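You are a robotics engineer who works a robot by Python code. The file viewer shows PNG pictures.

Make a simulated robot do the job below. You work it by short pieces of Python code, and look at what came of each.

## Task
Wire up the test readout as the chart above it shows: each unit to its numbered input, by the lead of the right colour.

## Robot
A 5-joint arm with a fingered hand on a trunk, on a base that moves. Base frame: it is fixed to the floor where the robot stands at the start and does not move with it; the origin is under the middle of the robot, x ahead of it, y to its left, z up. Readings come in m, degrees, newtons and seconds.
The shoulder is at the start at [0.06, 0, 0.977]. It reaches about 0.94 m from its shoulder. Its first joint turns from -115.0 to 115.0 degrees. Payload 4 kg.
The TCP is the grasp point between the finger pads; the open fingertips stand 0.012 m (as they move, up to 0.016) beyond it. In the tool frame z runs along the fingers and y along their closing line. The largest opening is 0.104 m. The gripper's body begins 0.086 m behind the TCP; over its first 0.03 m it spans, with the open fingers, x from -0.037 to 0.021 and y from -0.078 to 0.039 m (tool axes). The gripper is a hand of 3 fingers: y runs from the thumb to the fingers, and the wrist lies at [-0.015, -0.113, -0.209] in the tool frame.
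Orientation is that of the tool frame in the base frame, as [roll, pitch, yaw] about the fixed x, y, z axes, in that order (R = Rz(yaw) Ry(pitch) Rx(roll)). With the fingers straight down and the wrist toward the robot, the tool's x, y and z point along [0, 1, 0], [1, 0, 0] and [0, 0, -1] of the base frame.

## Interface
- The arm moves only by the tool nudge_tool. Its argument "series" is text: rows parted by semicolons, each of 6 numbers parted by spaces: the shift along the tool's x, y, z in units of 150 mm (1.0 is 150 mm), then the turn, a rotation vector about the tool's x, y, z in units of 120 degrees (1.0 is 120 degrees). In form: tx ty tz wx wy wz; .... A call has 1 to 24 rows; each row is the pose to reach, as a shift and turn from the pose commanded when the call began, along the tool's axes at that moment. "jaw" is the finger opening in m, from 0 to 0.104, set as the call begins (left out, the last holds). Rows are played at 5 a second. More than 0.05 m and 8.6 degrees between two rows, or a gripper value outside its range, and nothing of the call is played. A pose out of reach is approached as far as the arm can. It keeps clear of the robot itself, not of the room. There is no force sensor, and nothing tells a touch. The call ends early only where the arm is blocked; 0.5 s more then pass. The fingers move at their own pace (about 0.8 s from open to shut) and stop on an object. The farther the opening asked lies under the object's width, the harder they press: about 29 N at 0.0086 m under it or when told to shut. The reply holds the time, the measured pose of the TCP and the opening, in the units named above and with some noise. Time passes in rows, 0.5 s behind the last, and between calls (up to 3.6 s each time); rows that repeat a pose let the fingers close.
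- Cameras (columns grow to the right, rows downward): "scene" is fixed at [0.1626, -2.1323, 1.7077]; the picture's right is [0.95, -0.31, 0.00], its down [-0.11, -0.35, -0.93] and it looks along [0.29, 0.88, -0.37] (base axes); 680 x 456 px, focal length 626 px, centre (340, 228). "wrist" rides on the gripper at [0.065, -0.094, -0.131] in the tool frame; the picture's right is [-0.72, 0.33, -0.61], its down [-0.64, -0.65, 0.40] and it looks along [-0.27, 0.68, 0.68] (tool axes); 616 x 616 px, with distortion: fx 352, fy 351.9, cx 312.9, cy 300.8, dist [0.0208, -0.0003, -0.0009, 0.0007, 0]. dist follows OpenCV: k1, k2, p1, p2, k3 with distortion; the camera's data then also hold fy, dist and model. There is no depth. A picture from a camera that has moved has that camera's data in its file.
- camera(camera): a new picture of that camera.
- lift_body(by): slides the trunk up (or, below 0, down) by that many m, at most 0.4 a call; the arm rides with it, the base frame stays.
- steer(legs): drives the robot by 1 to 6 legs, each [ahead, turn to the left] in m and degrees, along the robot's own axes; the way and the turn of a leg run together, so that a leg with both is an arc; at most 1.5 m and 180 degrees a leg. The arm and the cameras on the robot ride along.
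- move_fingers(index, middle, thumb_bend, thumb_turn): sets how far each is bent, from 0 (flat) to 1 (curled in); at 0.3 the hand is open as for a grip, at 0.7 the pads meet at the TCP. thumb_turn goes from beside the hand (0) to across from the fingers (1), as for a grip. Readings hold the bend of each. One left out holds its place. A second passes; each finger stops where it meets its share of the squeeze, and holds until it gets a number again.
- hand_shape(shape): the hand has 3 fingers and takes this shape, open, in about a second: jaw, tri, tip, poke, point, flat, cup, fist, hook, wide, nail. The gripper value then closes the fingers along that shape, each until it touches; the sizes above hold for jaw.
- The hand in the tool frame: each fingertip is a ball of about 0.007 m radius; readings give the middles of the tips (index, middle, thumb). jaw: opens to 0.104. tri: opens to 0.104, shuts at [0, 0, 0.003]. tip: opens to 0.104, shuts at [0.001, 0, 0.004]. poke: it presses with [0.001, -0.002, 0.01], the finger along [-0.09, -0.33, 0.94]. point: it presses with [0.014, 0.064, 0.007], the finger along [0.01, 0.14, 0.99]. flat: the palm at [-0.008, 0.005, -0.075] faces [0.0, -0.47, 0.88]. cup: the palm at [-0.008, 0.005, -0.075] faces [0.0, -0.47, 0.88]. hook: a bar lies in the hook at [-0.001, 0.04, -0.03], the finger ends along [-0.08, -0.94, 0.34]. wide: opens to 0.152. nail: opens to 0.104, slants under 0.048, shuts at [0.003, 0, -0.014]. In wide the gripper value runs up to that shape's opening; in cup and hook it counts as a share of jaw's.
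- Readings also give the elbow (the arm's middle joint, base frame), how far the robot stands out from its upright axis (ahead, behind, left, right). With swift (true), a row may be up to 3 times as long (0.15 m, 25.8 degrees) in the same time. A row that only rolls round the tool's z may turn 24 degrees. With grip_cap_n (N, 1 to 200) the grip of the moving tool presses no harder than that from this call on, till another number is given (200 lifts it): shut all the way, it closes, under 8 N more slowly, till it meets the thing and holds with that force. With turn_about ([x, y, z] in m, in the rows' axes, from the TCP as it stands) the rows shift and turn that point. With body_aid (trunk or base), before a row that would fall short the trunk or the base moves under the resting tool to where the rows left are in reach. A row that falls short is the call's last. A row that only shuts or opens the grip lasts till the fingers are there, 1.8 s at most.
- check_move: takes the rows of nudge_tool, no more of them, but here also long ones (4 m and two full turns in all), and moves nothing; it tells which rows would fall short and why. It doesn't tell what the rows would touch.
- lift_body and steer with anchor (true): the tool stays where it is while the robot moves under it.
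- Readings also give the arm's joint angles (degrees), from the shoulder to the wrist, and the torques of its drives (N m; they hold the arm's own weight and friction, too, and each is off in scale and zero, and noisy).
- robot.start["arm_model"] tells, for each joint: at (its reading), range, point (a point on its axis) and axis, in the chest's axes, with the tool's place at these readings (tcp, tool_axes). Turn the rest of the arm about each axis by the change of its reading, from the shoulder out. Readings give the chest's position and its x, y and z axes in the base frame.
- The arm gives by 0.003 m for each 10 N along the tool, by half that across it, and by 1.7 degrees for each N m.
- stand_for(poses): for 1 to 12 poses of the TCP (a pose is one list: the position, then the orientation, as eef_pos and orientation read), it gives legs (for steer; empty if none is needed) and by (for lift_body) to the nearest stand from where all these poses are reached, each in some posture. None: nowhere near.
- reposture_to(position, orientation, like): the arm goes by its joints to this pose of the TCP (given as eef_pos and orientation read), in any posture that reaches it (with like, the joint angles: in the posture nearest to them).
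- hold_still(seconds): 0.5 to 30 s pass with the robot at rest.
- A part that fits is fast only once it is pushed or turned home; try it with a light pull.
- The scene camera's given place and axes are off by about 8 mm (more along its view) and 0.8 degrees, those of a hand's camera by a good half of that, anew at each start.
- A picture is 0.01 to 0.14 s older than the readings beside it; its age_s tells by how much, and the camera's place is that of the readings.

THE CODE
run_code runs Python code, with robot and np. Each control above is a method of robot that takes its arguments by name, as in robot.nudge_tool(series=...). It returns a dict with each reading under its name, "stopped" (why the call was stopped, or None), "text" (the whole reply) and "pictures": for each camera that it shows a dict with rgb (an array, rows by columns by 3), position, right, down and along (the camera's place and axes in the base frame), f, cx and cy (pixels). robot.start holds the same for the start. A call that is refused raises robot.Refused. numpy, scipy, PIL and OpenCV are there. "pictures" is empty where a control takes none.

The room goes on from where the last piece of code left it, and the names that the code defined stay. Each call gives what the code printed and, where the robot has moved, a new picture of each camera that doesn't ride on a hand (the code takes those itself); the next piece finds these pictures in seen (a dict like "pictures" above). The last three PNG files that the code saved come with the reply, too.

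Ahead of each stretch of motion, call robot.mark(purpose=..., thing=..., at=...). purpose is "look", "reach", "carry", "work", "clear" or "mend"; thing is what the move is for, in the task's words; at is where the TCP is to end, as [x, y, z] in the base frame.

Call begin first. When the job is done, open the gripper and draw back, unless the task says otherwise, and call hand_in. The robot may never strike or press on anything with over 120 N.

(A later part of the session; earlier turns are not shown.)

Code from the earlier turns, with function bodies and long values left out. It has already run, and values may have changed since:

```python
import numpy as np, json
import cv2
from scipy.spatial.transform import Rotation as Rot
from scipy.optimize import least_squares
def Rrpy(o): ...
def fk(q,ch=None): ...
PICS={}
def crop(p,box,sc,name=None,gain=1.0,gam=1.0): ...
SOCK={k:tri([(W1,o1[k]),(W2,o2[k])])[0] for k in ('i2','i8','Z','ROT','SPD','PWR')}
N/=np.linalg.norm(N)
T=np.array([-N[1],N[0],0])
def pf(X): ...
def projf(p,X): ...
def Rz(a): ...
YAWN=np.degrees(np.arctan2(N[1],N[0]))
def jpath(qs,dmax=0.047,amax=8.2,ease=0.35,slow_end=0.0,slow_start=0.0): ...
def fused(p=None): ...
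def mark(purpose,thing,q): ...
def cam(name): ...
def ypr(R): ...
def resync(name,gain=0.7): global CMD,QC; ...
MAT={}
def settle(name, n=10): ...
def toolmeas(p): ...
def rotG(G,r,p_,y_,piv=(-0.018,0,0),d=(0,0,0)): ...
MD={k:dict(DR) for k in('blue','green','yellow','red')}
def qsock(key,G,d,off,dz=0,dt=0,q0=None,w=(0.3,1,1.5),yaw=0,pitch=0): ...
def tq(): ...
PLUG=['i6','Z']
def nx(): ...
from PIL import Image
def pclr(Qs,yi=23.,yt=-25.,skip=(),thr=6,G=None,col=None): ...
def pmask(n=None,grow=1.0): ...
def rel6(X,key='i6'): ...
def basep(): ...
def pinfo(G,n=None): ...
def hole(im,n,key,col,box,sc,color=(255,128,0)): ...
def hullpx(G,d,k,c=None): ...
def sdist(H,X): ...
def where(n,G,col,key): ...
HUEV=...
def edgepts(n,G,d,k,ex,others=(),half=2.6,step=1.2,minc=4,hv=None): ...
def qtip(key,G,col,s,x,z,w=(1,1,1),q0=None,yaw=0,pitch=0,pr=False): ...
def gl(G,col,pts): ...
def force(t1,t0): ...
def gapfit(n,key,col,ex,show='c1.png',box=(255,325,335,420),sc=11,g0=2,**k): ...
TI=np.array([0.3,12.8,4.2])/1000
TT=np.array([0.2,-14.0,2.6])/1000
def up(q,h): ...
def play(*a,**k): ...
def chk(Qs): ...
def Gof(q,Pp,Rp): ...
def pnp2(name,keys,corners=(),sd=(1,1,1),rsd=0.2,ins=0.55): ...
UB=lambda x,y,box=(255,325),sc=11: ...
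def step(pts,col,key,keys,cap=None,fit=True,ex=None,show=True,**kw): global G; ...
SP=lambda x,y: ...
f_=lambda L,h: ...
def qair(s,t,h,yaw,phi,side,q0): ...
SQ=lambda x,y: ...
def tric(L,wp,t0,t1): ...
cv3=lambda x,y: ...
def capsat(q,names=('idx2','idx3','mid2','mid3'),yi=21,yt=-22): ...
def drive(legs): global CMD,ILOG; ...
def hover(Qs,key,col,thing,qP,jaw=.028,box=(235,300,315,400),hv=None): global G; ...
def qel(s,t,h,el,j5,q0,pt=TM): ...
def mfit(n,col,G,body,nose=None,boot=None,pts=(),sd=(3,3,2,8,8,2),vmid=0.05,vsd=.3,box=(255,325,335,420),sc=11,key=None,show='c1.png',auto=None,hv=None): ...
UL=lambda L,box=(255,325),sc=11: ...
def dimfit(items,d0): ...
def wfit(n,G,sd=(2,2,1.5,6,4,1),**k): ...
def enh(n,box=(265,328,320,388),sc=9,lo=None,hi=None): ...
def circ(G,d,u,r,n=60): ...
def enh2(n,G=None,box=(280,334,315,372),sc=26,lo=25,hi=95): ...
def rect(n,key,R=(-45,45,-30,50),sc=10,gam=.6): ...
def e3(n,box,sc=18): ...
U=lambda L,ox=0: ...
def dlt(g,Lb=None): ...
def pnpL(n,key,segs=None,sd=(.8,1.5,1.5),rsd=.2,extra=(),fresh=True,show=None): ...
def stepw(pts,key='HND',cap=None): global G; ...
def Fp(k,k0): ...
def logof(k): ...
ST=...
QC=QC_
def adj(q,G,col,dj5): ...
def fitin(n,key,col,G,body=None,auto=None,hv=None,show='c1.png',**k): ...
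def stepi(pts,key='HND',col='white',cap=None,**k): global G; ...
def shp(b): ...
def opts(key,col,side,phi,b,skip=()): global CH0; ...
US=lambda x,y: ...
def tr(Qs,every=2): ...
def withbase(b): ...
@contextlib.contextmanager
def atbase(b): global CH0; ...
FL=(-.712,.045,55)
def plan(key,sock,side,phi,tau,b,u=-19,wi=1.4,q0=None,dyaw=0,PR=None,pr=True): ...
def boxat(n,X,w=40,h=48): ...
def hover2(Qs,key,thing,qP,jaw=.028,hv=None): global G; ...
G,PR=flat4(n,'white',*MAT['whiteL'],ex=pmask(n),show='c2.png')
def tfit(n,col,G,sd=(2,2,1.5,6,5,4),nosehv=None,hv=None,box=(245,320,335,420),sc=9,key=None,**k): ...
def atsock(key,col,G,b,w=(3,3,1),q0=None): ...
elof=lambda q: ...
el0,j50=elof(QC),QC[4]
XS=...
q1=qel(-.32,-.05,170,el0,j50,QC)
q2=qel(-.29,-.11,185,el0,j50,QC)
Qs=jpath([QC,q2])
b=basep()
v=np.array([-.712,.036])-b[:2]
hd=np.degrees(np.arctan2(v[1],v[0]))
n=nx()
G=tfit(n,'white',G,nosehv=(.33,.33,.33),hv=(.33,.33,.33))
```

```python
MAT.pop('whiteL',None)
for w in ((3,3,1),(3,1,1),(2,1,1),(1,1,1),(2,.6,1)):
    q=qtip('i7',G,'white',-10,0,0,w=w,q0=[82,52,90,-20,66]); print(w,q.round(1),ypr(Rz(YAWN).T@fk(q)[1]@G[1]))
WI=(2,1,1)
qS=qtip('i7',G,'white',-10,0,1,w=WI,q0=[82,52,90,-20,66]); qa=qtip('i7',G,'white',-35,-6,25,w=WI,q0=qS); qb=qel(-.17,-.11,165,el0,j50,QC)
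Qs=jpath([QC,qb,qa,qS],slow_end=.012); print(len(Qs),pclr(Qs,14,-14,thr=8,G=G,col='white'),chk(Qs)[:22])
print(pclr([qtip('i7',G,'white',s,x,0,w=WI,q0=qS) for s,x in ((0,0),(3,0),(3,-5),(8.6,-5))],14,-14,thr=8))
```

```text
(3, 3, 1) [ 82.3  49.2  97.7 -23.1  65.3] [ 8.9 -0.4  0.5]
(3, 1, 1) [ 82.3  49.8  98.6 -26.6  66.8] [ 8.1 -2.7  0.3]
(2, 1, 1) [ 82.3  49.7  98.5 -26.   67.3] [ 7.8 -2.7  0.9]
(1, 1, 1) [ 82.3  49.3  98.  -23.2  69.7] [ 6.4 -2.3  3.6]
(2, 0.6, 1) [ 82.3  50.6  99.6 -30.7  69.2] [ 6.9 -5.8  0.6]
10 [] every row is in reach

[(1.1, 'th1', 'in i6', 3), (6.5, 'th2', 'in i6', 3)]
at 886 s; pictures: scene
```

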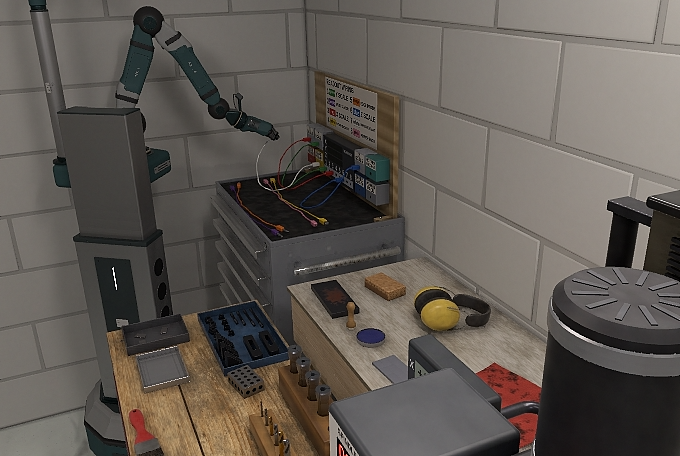

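```python
mark('carry','white lead',qS); play(Qs); n=nx(); settle(n); T0=tq()
cw=cam(n); print({k:projf(cw,SOCK[k])[0].round() for k in ('i4','i5','i7','i8','SPD')})
Image.fromarray(PICS[n]['rgb']).save('c2.png'); G=tfit(n,'white',G,nosehv=None,hv=(.33,.33,.33),key='i7',box=(225,310,335,420),sc=8); e=where(n,G,'white','i7')
```

```text
t 888.2 rows 10 stopped None | err mm [-0.1 -1.7  4.8] deg [-0.09 -0.37 -0.13] | q [ 82.4  49.   98.8 -26.   67.4] gap 0.0133
{'i4': array([ 99., 528.]), 'i5': array([157., 459.]), 'i7': array([242., 359.]), 'i8': array([274., 321.]), 'SPD': array([330., 254.])}
tfit [-0.1  0.3  0.5  1.8  1.3  0.   0. ] sd [0.3 0.4 0.7 2.3 1.8 1.  0.1] n 41 0 rms px 0.12
tau 0.9  phi 49.8 skew 5.3 index [-18.5 -12.5   3.5] thumb [-22.9  14.3   5.1]
tip (s,right,up) [-10.79   1.47   5.82] ypr [ 7.7 -1.7  2.6]
at 888 s; pictures: scene, c2.png, c1.png
```

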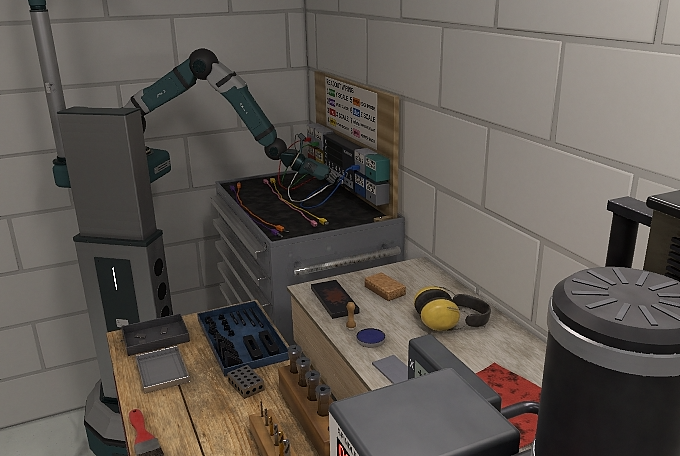

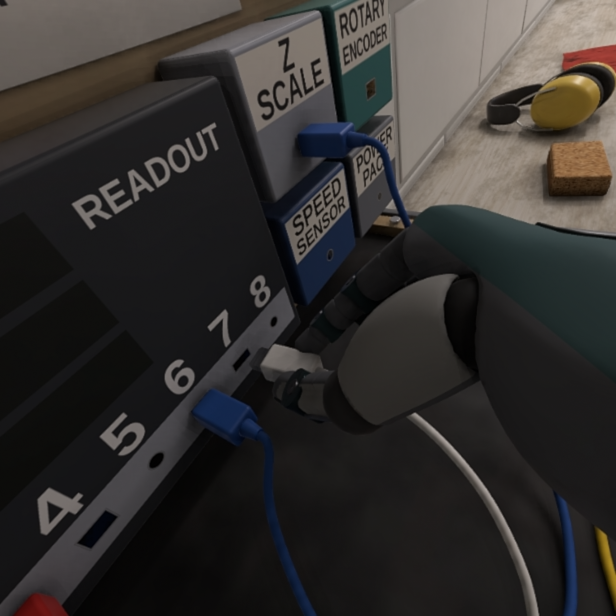

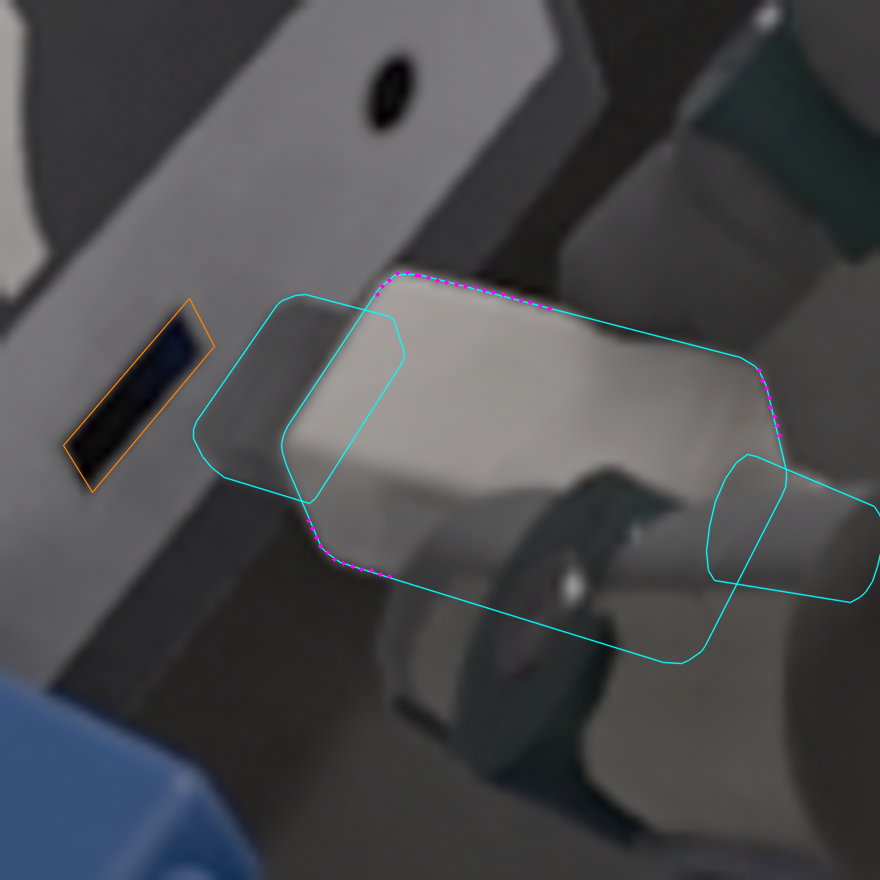

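```python
pnp2(n,['i4','i5','i7','i8','SPD'],sd=(2,2,2),rsd=.3)
Gb=G; G=tfit(n,'white',G,nosehv=(-.33,-.33,-.33),hv=(.33,.33,.33),key='i7',box=(225,310,335,420),sc=8,vsd=.4); e=where(n,G,'white','i7')
```

```text
pnp [-0.28 -0.44  0.07 -0.    0.   -0.09] res px [-0.01 -0.06 -0.    0.09 -0.   -0.03  0.04 -0.   -0.02  0.  ]
tfit [ 0.  -0.   0.2  0.9  0.8  0.2 -0. ] sd [0.3 0.3 0.6 1.3 0.8 0.5 0.1] n 41 29 rms px 0.13
tau -0.2  phi 50.6 skew 5.2 index [-18.6 -12.4   3.5] thumb [-22.9  14.4   4.6]
tip (s,right,up) [-11.02   1.92   5.68] ypr [ 7.8 -0.9  3.5]
at 888 s; pictures: c1.png
```

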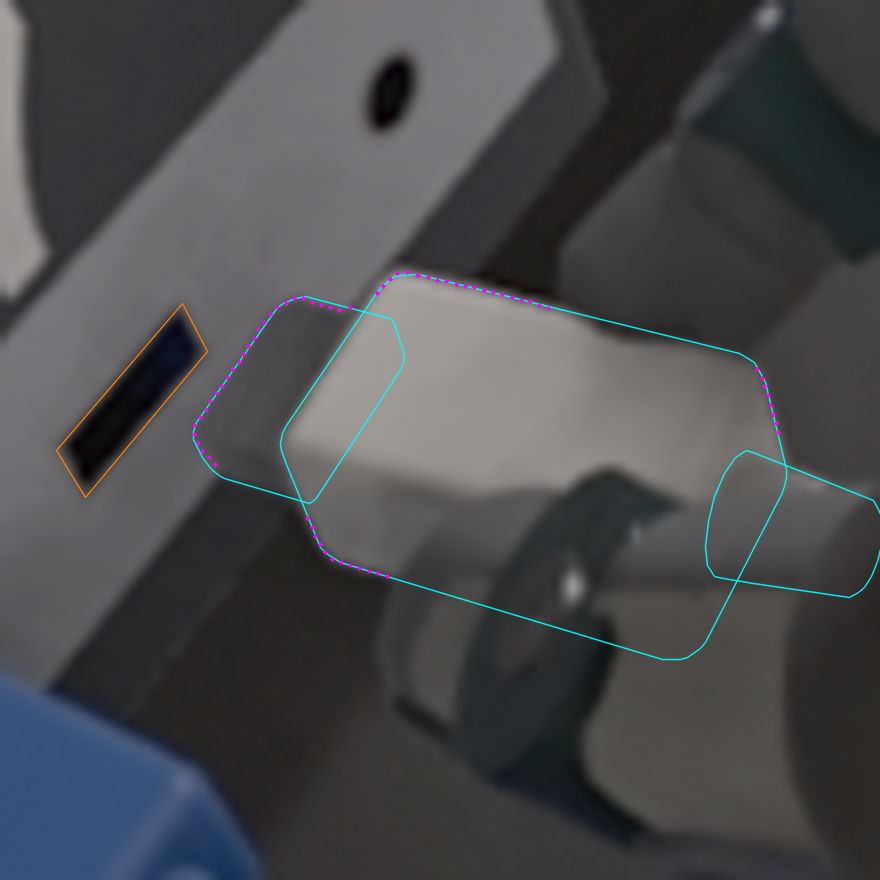

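```python
resync(n,1.0); WI=(1.7,.8,1)
q=qtip('i7',G,'white',-3,0,0,w=WI); print(ypr(Rz(YAWN).T@fk(q)[1]@G[1])); mark('carry','white lead',q)
def meas(key,col,keys,nosehv=(-.33,-.33,-.33),hv=None,box=(225,310,335,420),sd=(1,1,1),**k):
    global G,n
    n=nx(); settle(n); print('force',force(tq(),T0),'gap',ST['finger_gap']); pnp2(n,keys,sd=sd,rsd=.3); G=tfit(n,col,G,nosehv=nosehv,hv=hv,key=key,box=box,sc=8,vsd=.4,sd=(1.5,1,1,3,3,3),**k); return where(n,G,col,key)
play([qtip('i7',G,'white',-6.5,.3,1,w=WI),q]); e=meas('i7','white',['i4','i5','i8','SPD'])
```

```text
[ 8.5 -3.8  1.1]
Traceback (most recent call last):
  File "code743", line 6, in <module>
    play([qtip('i7',G,'white',-6.5,.3,1,w=WI),q]); e=meas('i7','white',['i4','i5','i8','SPD'])
    ~~~~^^^^^^^^^^^^^^^^^^^^^^^^^^^^^^^^^^^^^^^^^
  File "code625", line 2, in play
    guard(); r=_play0(*a,**k)
               ~~~~~~^^^^^^^^
  File "code22", line 44, in play
    Pm,Rm=fused(); err=(Pm-CMD[0])*1000
          ~~~~~^^
  File "code22", line 26, in fused
    Ps=[meas()[0],fk(curq())[0]];Rs_=[meas()[1],fk(curq())[1]]
        ~~~~^^
TypeError: meas() missing 3 required positional arguments: 'key', 'col', and 'keys'
at 889 s; pictures: scene
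```

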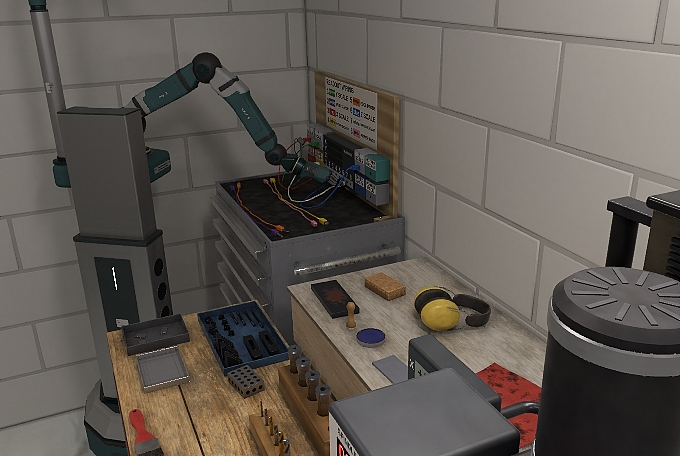

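```python
look=meas
import linecache
def meas(): return np.array(ST['eef_pos']),Rrpy(ST['orientation'])
import re,types
def clash(since=690):
    new={}; old={}
    for k,v in list(linecache.cache.items()):
        if k.startswith('code') and len(v)>2 and k[4:].isdigit():
            for l in v[2]:
                m=re.match(r'def (\w+)\(',l)
                if m: (new if int(k[4:])>=since else old).setdefault(m.group(1),[]).append(k)
    def names(c): return set(c.co_names).union(*[names(x) for x in c.co_consts if isinstance(x,types.CodeType)])
    for nm in old:
        o=globals().get(nm)
        if nm in new or not callable(o):
            users=[f for f,g_ in globals().items() if isinstance(g_,types.FunctionType) and g_.__code__.co_filename.startswith('code') and int(g_.__code__.co_filename[4:])<since and nm in names(g_.__code__)]
            if users: print(nm,old[nm],users)
clash()
e=look('i7','white',['i4','i5','i8','SPD'])
```

```text
meas ['code4'] ['fused']
circ ['code84'] ['model']
qv ['code246'] ['th_']
settled after 3
force [ 0.7  0.9 -0.5] gap 0.0133
pnp [-0.52 -0.33 -0.39  0.03  0.03 -0.04] res px [-0.03 -0.05  0.04  0.09  0.01 -0.07 -0.01  0.03]
tfit [-0.1  0.   0.3  0.4  0.8  0.5 -0.1] sd [0.3 0.3 0.5 1.6 0.8 0.6 0.1] n 42 12 rms px 0.15
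tau -0.7  phi 51.3 skew 4.7 index [-18.7 -12.4   3.4] thumb [-22.8  14.4   4.2]
tip (s,right,up) [-3.57  0.45 -0.73] ypr [ 8.9 -2.8  1.6]
at 889 s; pictures: c1.png
```

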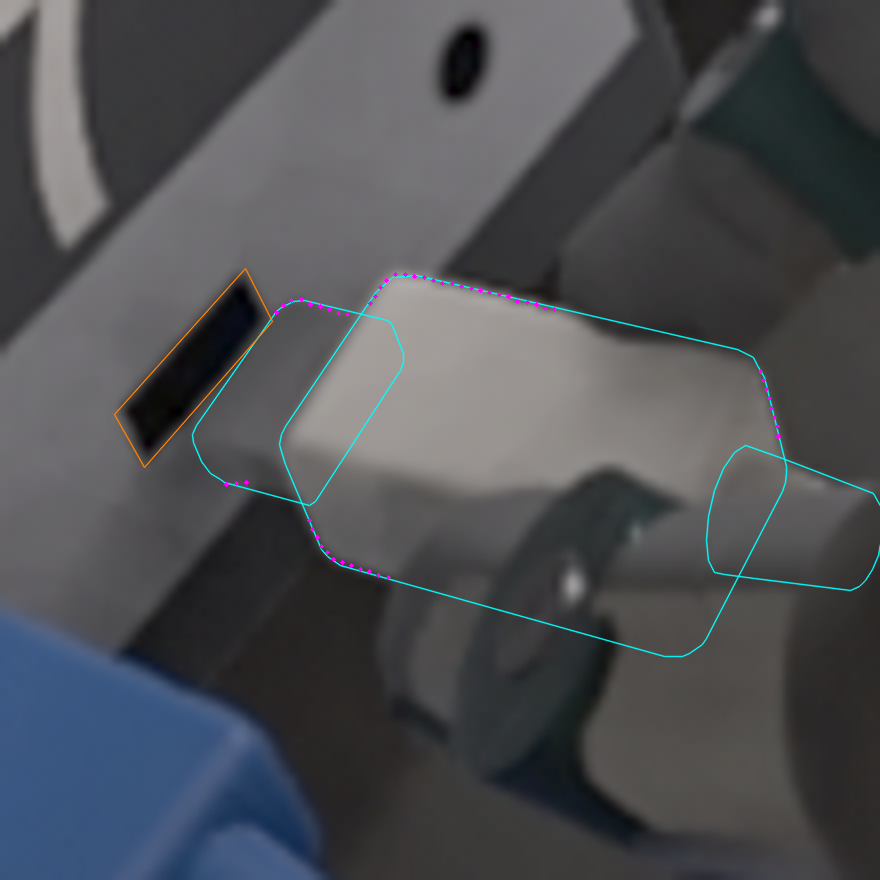

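```python
bcirc=circ
L_=linecache.cache['code84'][2]; i=[j for j,l in enumerate(L_) if l.startswith('def circ(')][0]; j=i+1
while L_[j].startswith(' '): j+=1
exec(''.join(L_[i:j])); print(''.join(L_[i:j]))
mark('work','white lead',qtip('i7',G,'white',8.6,0,0,w=WI))
play(gl(G,'white',[(1.5,-.3,.9),(3.5,-.3,.9),(6,-.4,.9)])); e=look('i7','white',['i4','i5','i8','SPD'],nosehv=None)
```

```text
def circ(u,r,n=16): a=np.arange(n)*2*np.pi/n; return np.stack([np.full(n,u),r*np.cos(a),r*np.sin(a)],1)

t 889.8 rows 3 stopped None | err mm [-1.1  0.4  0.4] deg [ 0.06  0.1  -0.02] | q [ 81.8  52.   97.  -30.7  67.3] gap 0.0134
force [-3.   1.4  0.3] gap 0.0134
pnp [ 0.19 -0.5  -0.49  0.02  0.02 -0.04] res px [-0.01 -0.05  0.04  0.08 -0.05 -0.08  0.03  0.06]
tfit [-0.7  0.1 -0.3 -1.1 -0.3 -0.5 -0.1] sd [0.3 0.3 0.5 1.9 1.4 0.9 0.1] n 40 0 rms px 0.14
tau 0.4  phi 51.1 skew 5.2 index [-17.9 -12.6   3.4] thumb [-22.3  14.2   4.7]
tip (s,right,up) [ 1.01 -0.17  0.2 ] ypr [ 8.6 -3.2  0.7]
at 890 s; pictures: scene, c1.png
```

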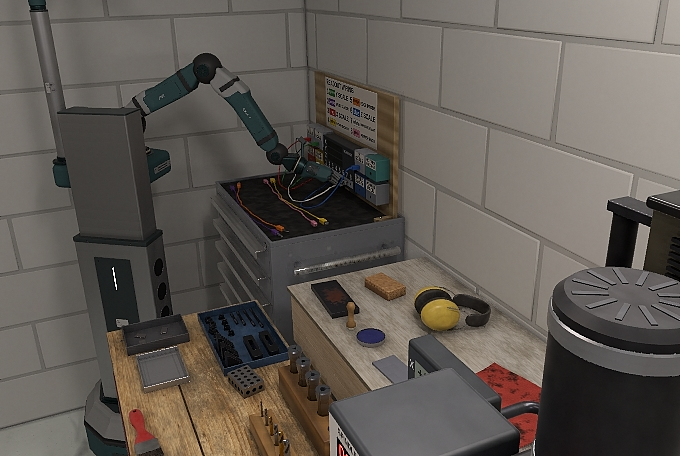

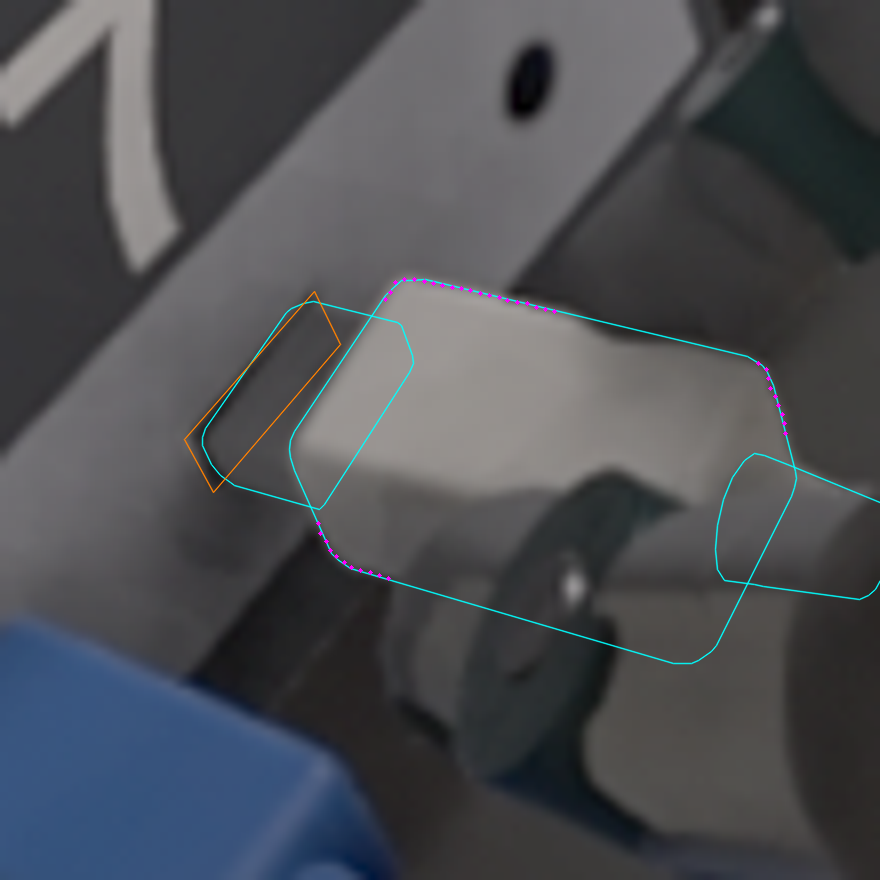

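```python
play(gl(G,'white',[(2.5,-1,.3),(4,-3.5,.8),(5,-5.5,1.2)]),cap=9); e=look('i7','white',['i4','i5','i8','SPD'],nosehv=None,halves=(5,3,1.8,1.3))
```

```text
t 890.6 rows 3 stopped None | err mm [-2.7 -2.5 -0.3] deg [-0.05  0.42 -0.06] | q [ 81.4  51.9  96.8 -30.3  67.3] gap 0.0134
settled after 6
force [-6.1  7.3 -0.8] gap 0.0134
pnp [-0.46 -0.39 -0.1   0.04  0.01 -0.02] res px [-0.01 -0.04  0.02  0.09  0.01 -0.1  -0.    0.06]
tfit [-1.1 -0.3  0.2 -1.8  1.2 -3.7 -0.1] sd [0.3 0.3 0.5 1.8 1.4 0.8 0.2] n 34 0 rms px 0.12
tau 2.0  phi 52.3 skew 8.8 index [-16.1 -12.3   2.9] thumb [-21.4  13.1   4.4]
tip (s,right,up) [ 2.25 -0.82  0.67] ypr [ 5.3 -1.8 -0.7]
at 891 s; pictures: scene, c1.png
```

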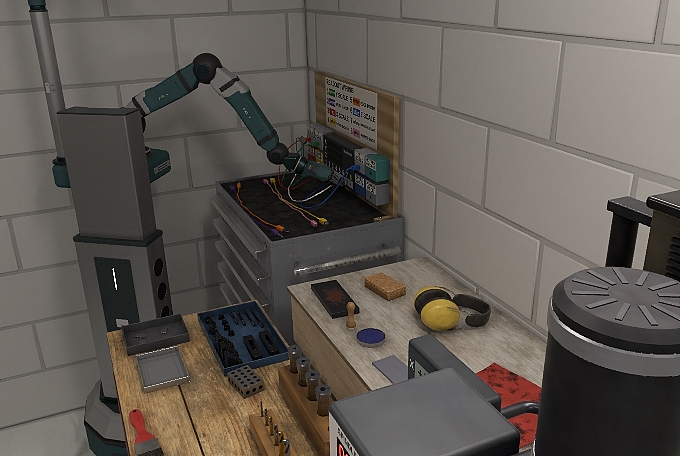

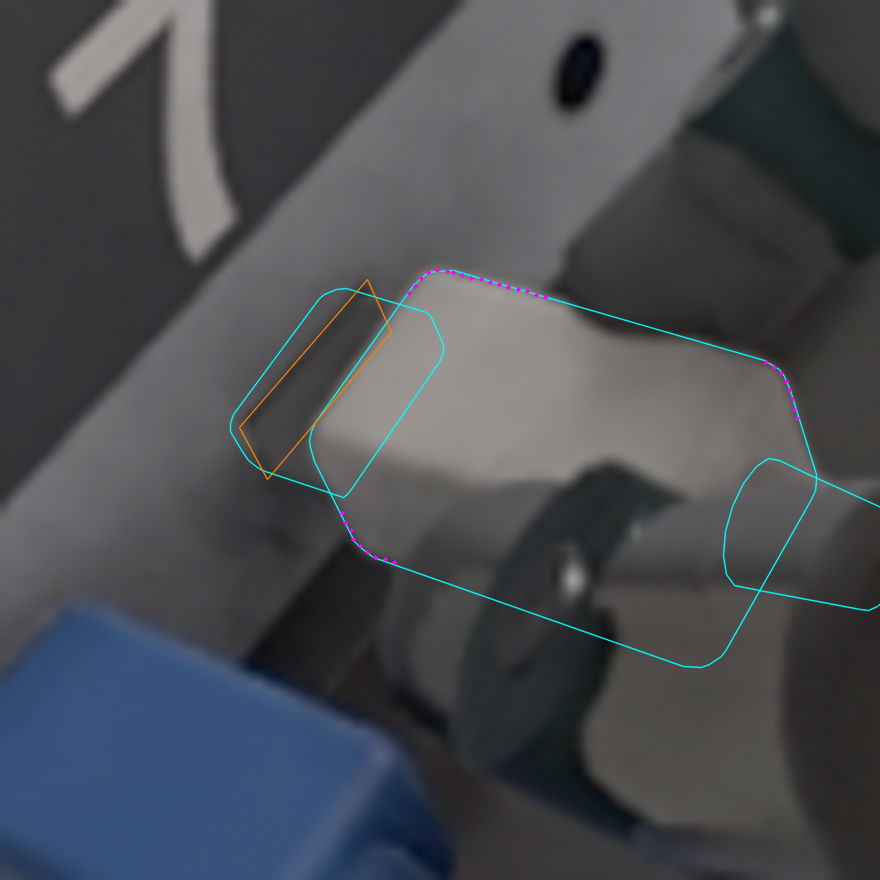

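```python
play(gl(G,'white',[(0,-2.5,0),(1.5,-3.5,.2),(4,-3.5,.3)]),cap=10); e=look('i7','white',['i4','i5','i8','SPD'],nosehv=None,halves=(5,3,1.8,1.3))
```

```text
t 891.4 rows 3 stopped None | err mm [-4.9 -3.1 -0.5] deg [-0.24  0.14 -0.09] | q [ 81.1  52.1  96.6 -30.5  67.4] gap 0.0148
force [-13.2   8.    1.5] gap 0.0148
pnp [-0.8  -0.7   0.38  0.08  0.   -0.04] res px [-0.   -0.04 -0.02  0.09  0.1  -0.12 -0.04  0.06]
tfit [-0.8 -0.2  0.4 -1.6  3.1 -5.4 -0.1] sd [0.4 0.3 0.6 1.8 1.5 0.7 0.2] n 28 0 rms px 0.14
tau 2.8  phi 55.3 skew 14.4 index [-15.  -12.1   3.9] thumb [-22.1  12.9   6.4]
tip (s,right,up) [ 3.78 -0.56  0.85] ypr [ 0.1  0.9 -2.2]
at 891 s; pictures: scene, c1.png
```

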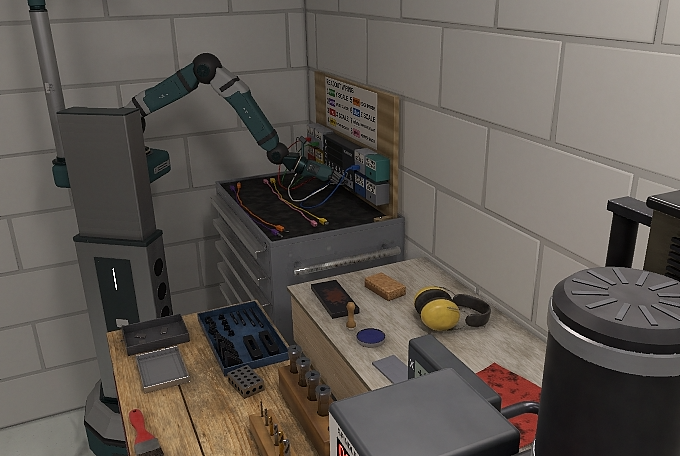

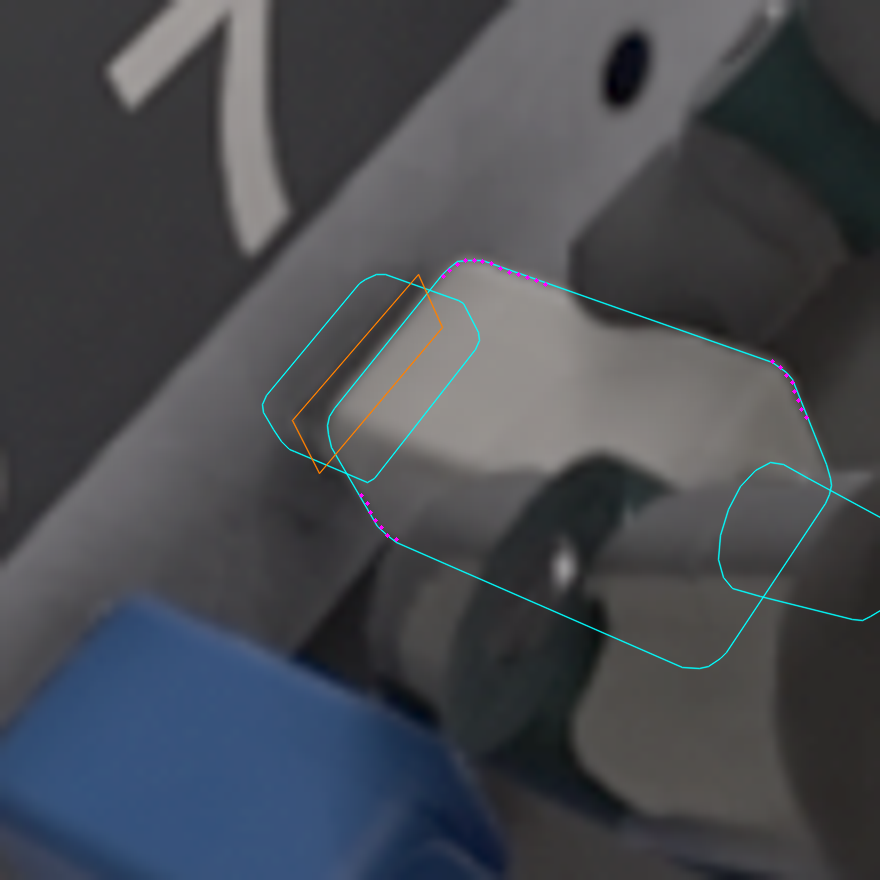

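```python
play(gl(G,'white',[(0,1.8,-.8),(2.5,2.2,-1),(5,2.2,-1)]),cap=16); e=look('i7','white',['i4','i5','i8','SPD'],nosehv=None,halves=(5,3,1.8,1.3))
```

```text
t 892.4 rows 3 stopped None | err mm [-6.6 -4.1  0.1] deg [-0.11  0.21 -0.27] | q [ 81.2  52.6  95.5 -29.8  67.5] gap 0.0129
force [-19.4   7.6   1.5] gap 0.0129
pnp [-0.78 -0.78  2.76  0.27 -0.06  1.25] res px [ 0.72 -0.21  0.19  2.1  -3.48 -5.62  2.54  3.65]
tfit [-1.3  0.2 -0.1 -0.6  0.6  3.6  0. ] sd [0.4 0.3 0.6 1.9 1.4 0.8 0.2] n 25 0 rms px 0.21
tau 3.3  phi 56.0 skew 10.8 index [-11.7 -11.1   5. ] thumb [-19.1  13.3   4.5]
tip (s,right,up) [4.94 0.09 2.45] ypr [ 4.9  1.5 -2.4]
at 892 s; pictures: scene, c1.png
```

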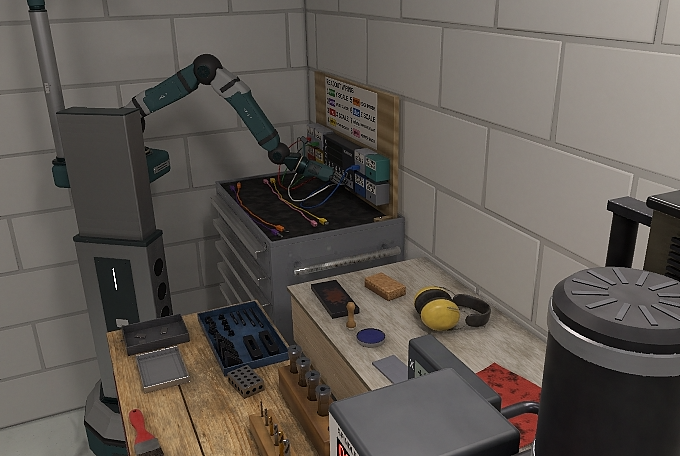

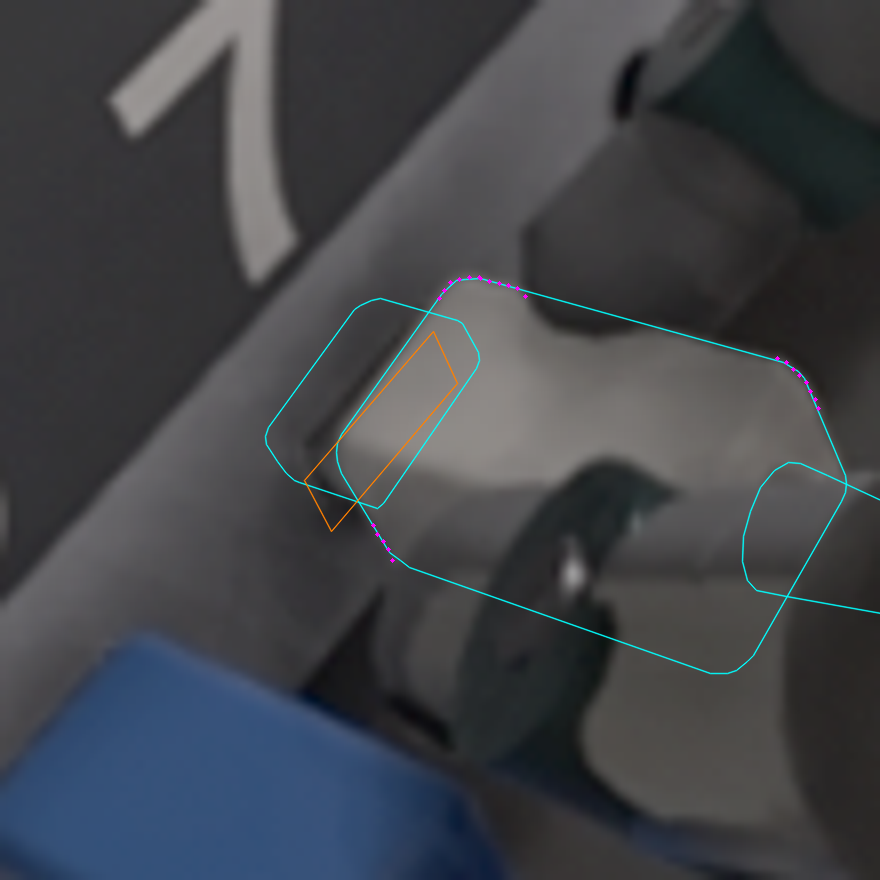

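```python
pnp2(n,['i4','i5','SPD'],sd=(1,1,1),rsd=.3); G=tfit(n,'white',G,hv=None,key='i7',box=(225,310,335,420),sc=8,vsd=1,sd=(1.5,1,1,3,3,3)); e=where(n,G,'white','i7'); print(rel6(toolmeas(PICS[n])[0],'i7'))
def infit(n,key,col,G,box=(225,310,335,420),sc=8,hv=None,body=None,show='c1.png',ex=None):
    "pose of a plug whose nose is in the socket: the axis runs through the mouth"
    Pt,Rt=toolmeas(PICS[n]); d=MD[col]; ex=pmask(n) if ex is None else ex; body=np.zeros((0,2)) if body is None else np.array(body,float)
    def po(x):
        R=Rz(YAWN)@Rot.from_euler('ZYX',x[1:4],degrees=True).as_matrix(); P=SOCK[key]+(x[4]*T+np.array([0,0,x[5]]))/1000+R@[x[0]/1000-d['Ln'],0,0]; return Rt.T@(P-Pt),Rt.T@R
    e=rel6(Pt+Rt@(G[0]+G[1]@[d['Ln'],0,0]),key); x=np.r_[e[0],ypr(Rz(YAWN).T@Rt@G[1]),0,0]; x0=x.copy()
    for h in (3.5,1.8,1.3):
        Xb=np.vstack([body,edgepts(n,po(x),d,0,ex,others=(1,2,3),half=h,hv=hv or HUEV[col])])
        def f(x):
            r=sdist(hullpx(po(x),d,0),Xb)/.5; return np.r_[r/(1+r**2/2)**.25,(x[:4]-x0[:4])/[3,4,4,4],x[4:]/.2]
        r=least_squares(f,x,jac='3-point'); x=r.x
    sd=np.sqrt(np.diag(np.linalg.inv(r.jac.T@r.jac))); Gn=po(x); print('depth,yaw,pitch,roll',x[:4].round(1),'sd',sd[:4].round(1),'off',x[4:].round(2),'n',len(Xb),'cost %.1f'%r.cost,'TCP',rel6(Pt,key).round(1)); pinfo(Gn,n)
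    if show:
        im=np.array(crop(PICS[n],box,sc,gam=0.6)); px=lambda U:np.round((U-box[:2]+.5)*sc).astype(np.int32)
        for k in (0,2): cv2.polylines(im,[px(hullpx(Gn,d,k))],True,(0,255,255),1,cv2.LINE_AA)
        for u in px(Xb): cv2.circle(im,tuple(int(a) for a in u),2,(255,0,255),-1)
        hole(im,n,key,col,box,sc); Image.fromarray(im).save(show)
    return Gn
G=infit(n,'i7','white',G,show='c2.png')
```

```text
pnp [-0.33  0.17 -0.13 -0.01  0.01 -0.07] res px [-0.03 -0.04  0.04  0.05 -0.   -0.01]
tfit [-0.1  0.   0.  -0.4 -0.2  0.1  0. ] sd [0.5 0.4 0.7 1.9 1.4 0.8 0.2] n 25 0 rms px 0.17
tau 3.8  phi 55.8 skew 10.7 index [-11.6 -11.2   4.9] thumb [-18.9  13.2   4.6]
tip (s,right,up) [ 5.37 -0.27 -0.38] ypr [ 3.7  1.4 -3.1]
[-22.2112   2.4679   5.6589]
depth,yaw,pitch,roll [ 5.2  3.5  1.5 -3.1] sd [0.3 0.8 1.4 1.7] off [ 0.04 -0.02] n 25 cost 1.4 TCP [-22.2   2.5   5.7]
tau 3.8  phi 55.9 skew 10.8 index [-11.4 -11.3   4.7] thumb [-18.8  13.1   4.3]
at 892 s; pictures: c1.png, c2.png
```

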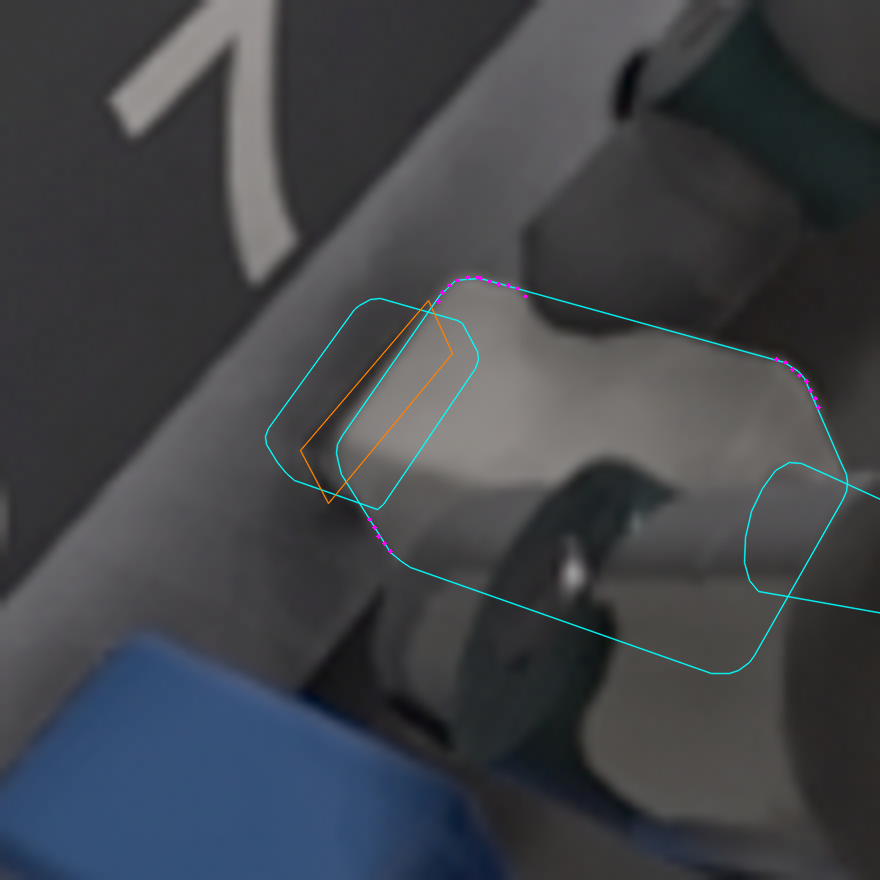

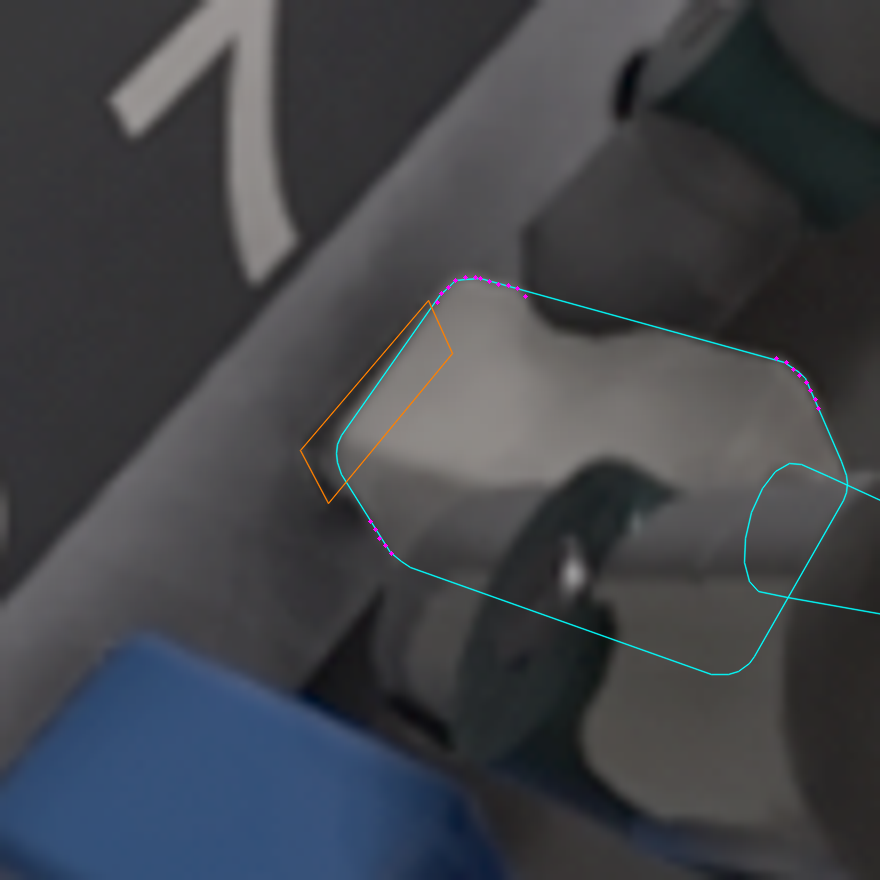

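```python
def lookin(key,col,keys,**k):
    global G,n
    n=nx(); settle(n); print('force',force(tq(),T0),'gap',ST['finger_gap']); pnp2(n,keys,sd=(1,1,1),rsd=.3); G=infit(n,key,col,G,**k)
play(gl(G,'white',[(-2,-2,-.7),(-2,-2.8,-.7),(1,-3.5,-.7),(4,-4.3,-.7)]),cap=200); lookin('i7','white',['i4','i5','SPD'])
```

```text
t 893.5 rows 4 stopped None | err mm [-6.5 -7.   1.8] deg [-0.3  -0.03 -0.38] | q [ 80.9  52.9  94.8 -29.7  67.7] gap 0.0116
settled after 2
force [-14.8  11.6   3.4] gap 0.0116
pnp [-0.09 -0.12 -0.24  0.06  0.01 -0.01] res px [-0.07 -0.05  0.1   0.07 -0.02 -0.01]
depth,yaw,pitch,roll [ 8.8  3.2  0.5 -2.5] sd [0.3 0.9 1.4 2.5] off [ 0.04 -0.03] n 21 cost 0.4 TCP [-17.7   0.8   6.6]
tau 3.4  phi 55.2 skew 11.4 index [-12.6 -11.6   5.5] thumb [-19.   12.6   5.5]
at 894 s; pictures: scene, c1.png
```

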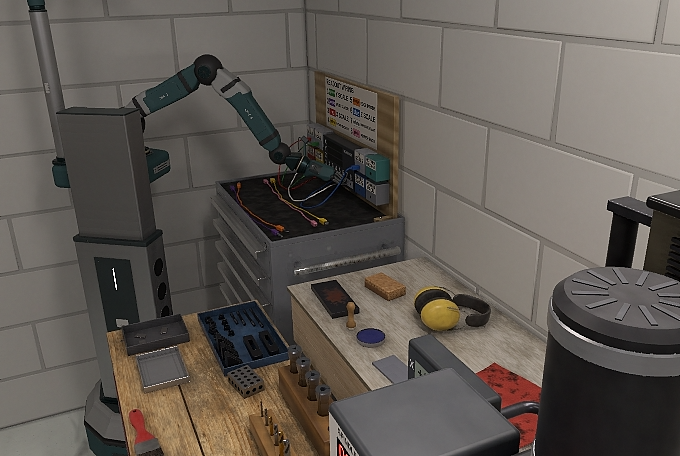

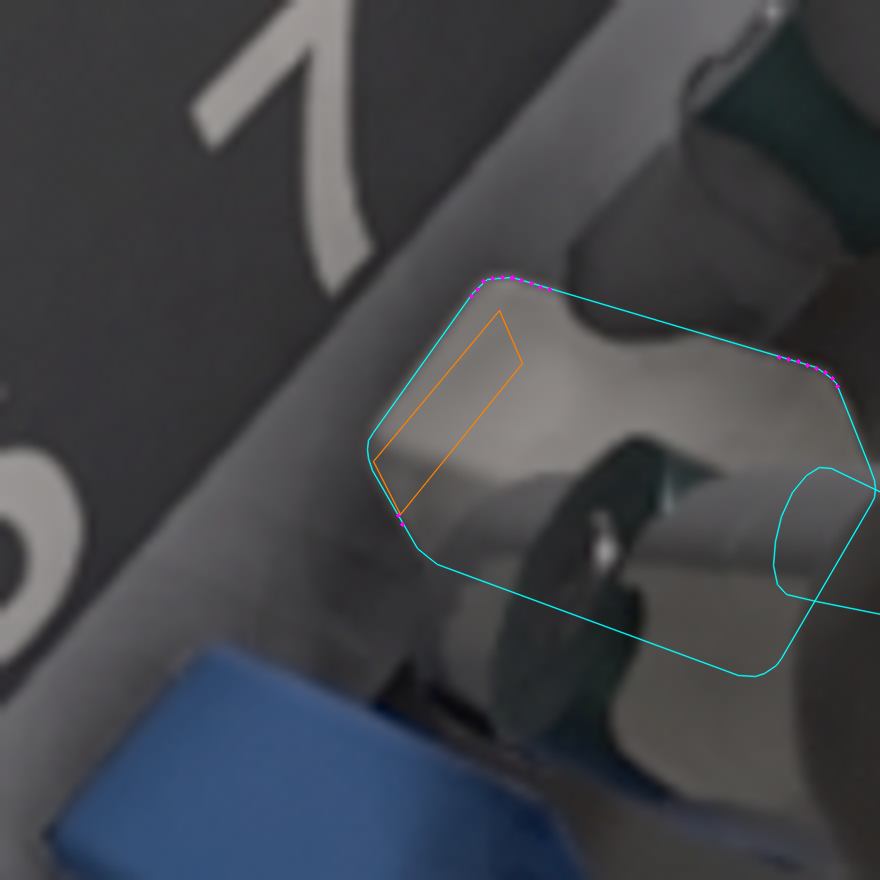

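```python
Qs=gl(G,'white',[(3.5,2,0),(3.5,2,0),(-3,4.5,.3),(-9.5,6.5,.6),(-11.5,7,.6),(-9,6.5,.6)])
play(Qs[:2]); print(force(tq(),T0),rel6(fused()[0],'i7').round(1)); play(Qs[2:5]); lookin('i7','white',['i4','i5','SPD'])
```

```text
t 894.0 rows 2 stopped None | err mm [-8.3 -4.9  1.8] deg [-0.23  0.07 -0.28] | q [ 80.9  53.2  94.3 -29.3  67.7] gap 0.0117
[-19.6   9.    3.2] [-15.4   0.6   6.3]
t 895.0 rows 3 stopped None | err mm [ 2.1 -1.4 -0.1] deg [-0.11 -0.21  0.01] | q [ 81.3  52.7  95.5 -30.4  67.6] gap 0.0114
force [3.7 0.1 1.9] gap 0.0114
pnp [ 0.24 -0.38  0.27  0.   -0.01 -0.08] res px [-0.04 -0.05  0.05  0.06 -0.01 -0.02]
depth,yaw,pitch,roll [ 8.3  4.7 -1.5 -1.4] sd [0.2 0.8 1.3 1.7] off [ 0.04 -0.  ] n 28 cost 1.1 TCP [-19.6   2.5   5.1]
tau 2.3  phi 53.2 skew 9.5 index [-15.2 -11.4   4.3] thumb [-19.1  12.5   4.7]
at 895 s; pictures: scene, c1.png
```

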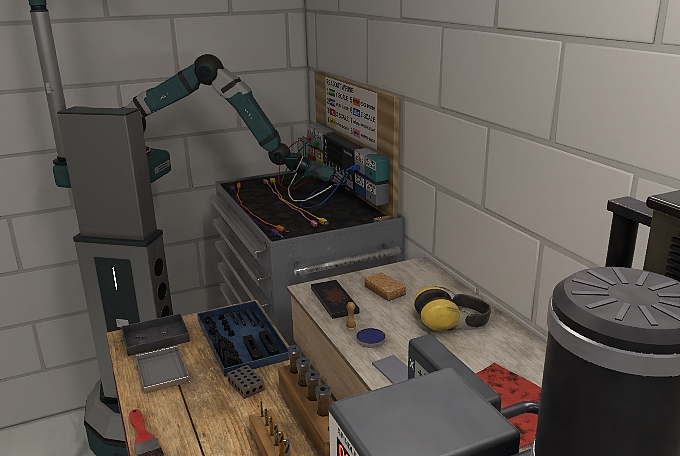

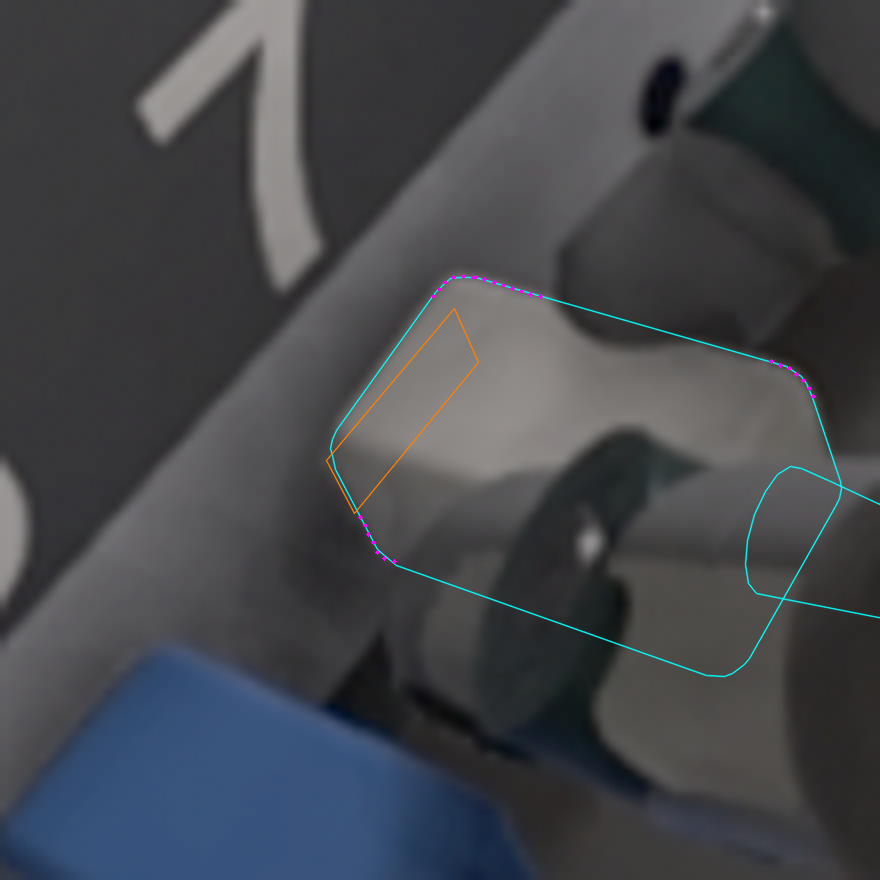

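```python
Qs=gl(G,'white',[(2,0,0),(2,1.2,1),(-2,2,8),(-18,0,16),(-30,-10,16)]); print(pclr(Qs[1:],17,-17,thr=3))
mark('clear','white lead',Qs[-1]); play(Qs[:1],jaw=.02,cap=5); play(Qs[1:]); PLUG.append('i7')
n=nx(); settle(n); Image.fromarray(PICS[n]['rgb']).save('c3.png'); pnp2(n,['i5','i8','SPD'],sd=(1,1,1),rsd=.3)
g=gapfit(n,'i7','white',pmask(n),box=boxat(n,SOCK['i7']-N*.014,45,40),sc=9,g0=.3,hv=(.33,.33,.33)); g=gapfit(n,'i6','blue',pmask(n),box=boxat(n,SOCK['i6']-N*.016,45,40),sc=9,g0=2,show='c2.png')
```

```text
[(0.2, 'th1', 'in i6', 0)]
t 895.8 rows 1 stopped None | err mm [-0.6 -0.  -1.8] deg [ 0.03 -0.02  0.12] | q [ 81.1  52.8  95.6 -30.3  67.6] gap 0.0198
t 897.9 rows 4 stopped None | err mm [-1.   1.2 -0.5] deg [-0.17  0.    0.16] | q [ 81.6  47.1 104.2 -33.3  67.2] gap 0.0211
pnp [-0.08  0.   -0.1   0.09  0.02 -0.  ] res px [ 0.    0.02 -0.01 -0.07  0.01  0.06]
efit [-0.3  0.1 -0.  -0.  -2.   2.8  0.1] sd [0.4 0.2 0.3 1.9 1.3 0.7 0.1] n 78 0 rms px 0.12
tau 1.1  phi 52.3 skew 11.3 index [-45.1  -2.9  19.6] thumb [-51.4  30.8  20.8]
gap 0.6 [ 0.  -0.1] [ 2.8 -2.  -0. ]
efit [ 0.1  0.1 -0.   1.3  2.  -3.3  0.2] sd [0.5 0.2 0.4 1.3 1.3 0.5 0.1] n 89 0 rms px 0.20
tau -1.2  phi 56.3 skew 17.4 index [-42.7 -38.6  17.2] thumb [-52.6  -5.8  17.1]
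gap 1.9 [-0.3  0.1] [-3.3  2.   1.3]
at 898 s; pictures: scene, c3.png, c1.png, c2.png
```

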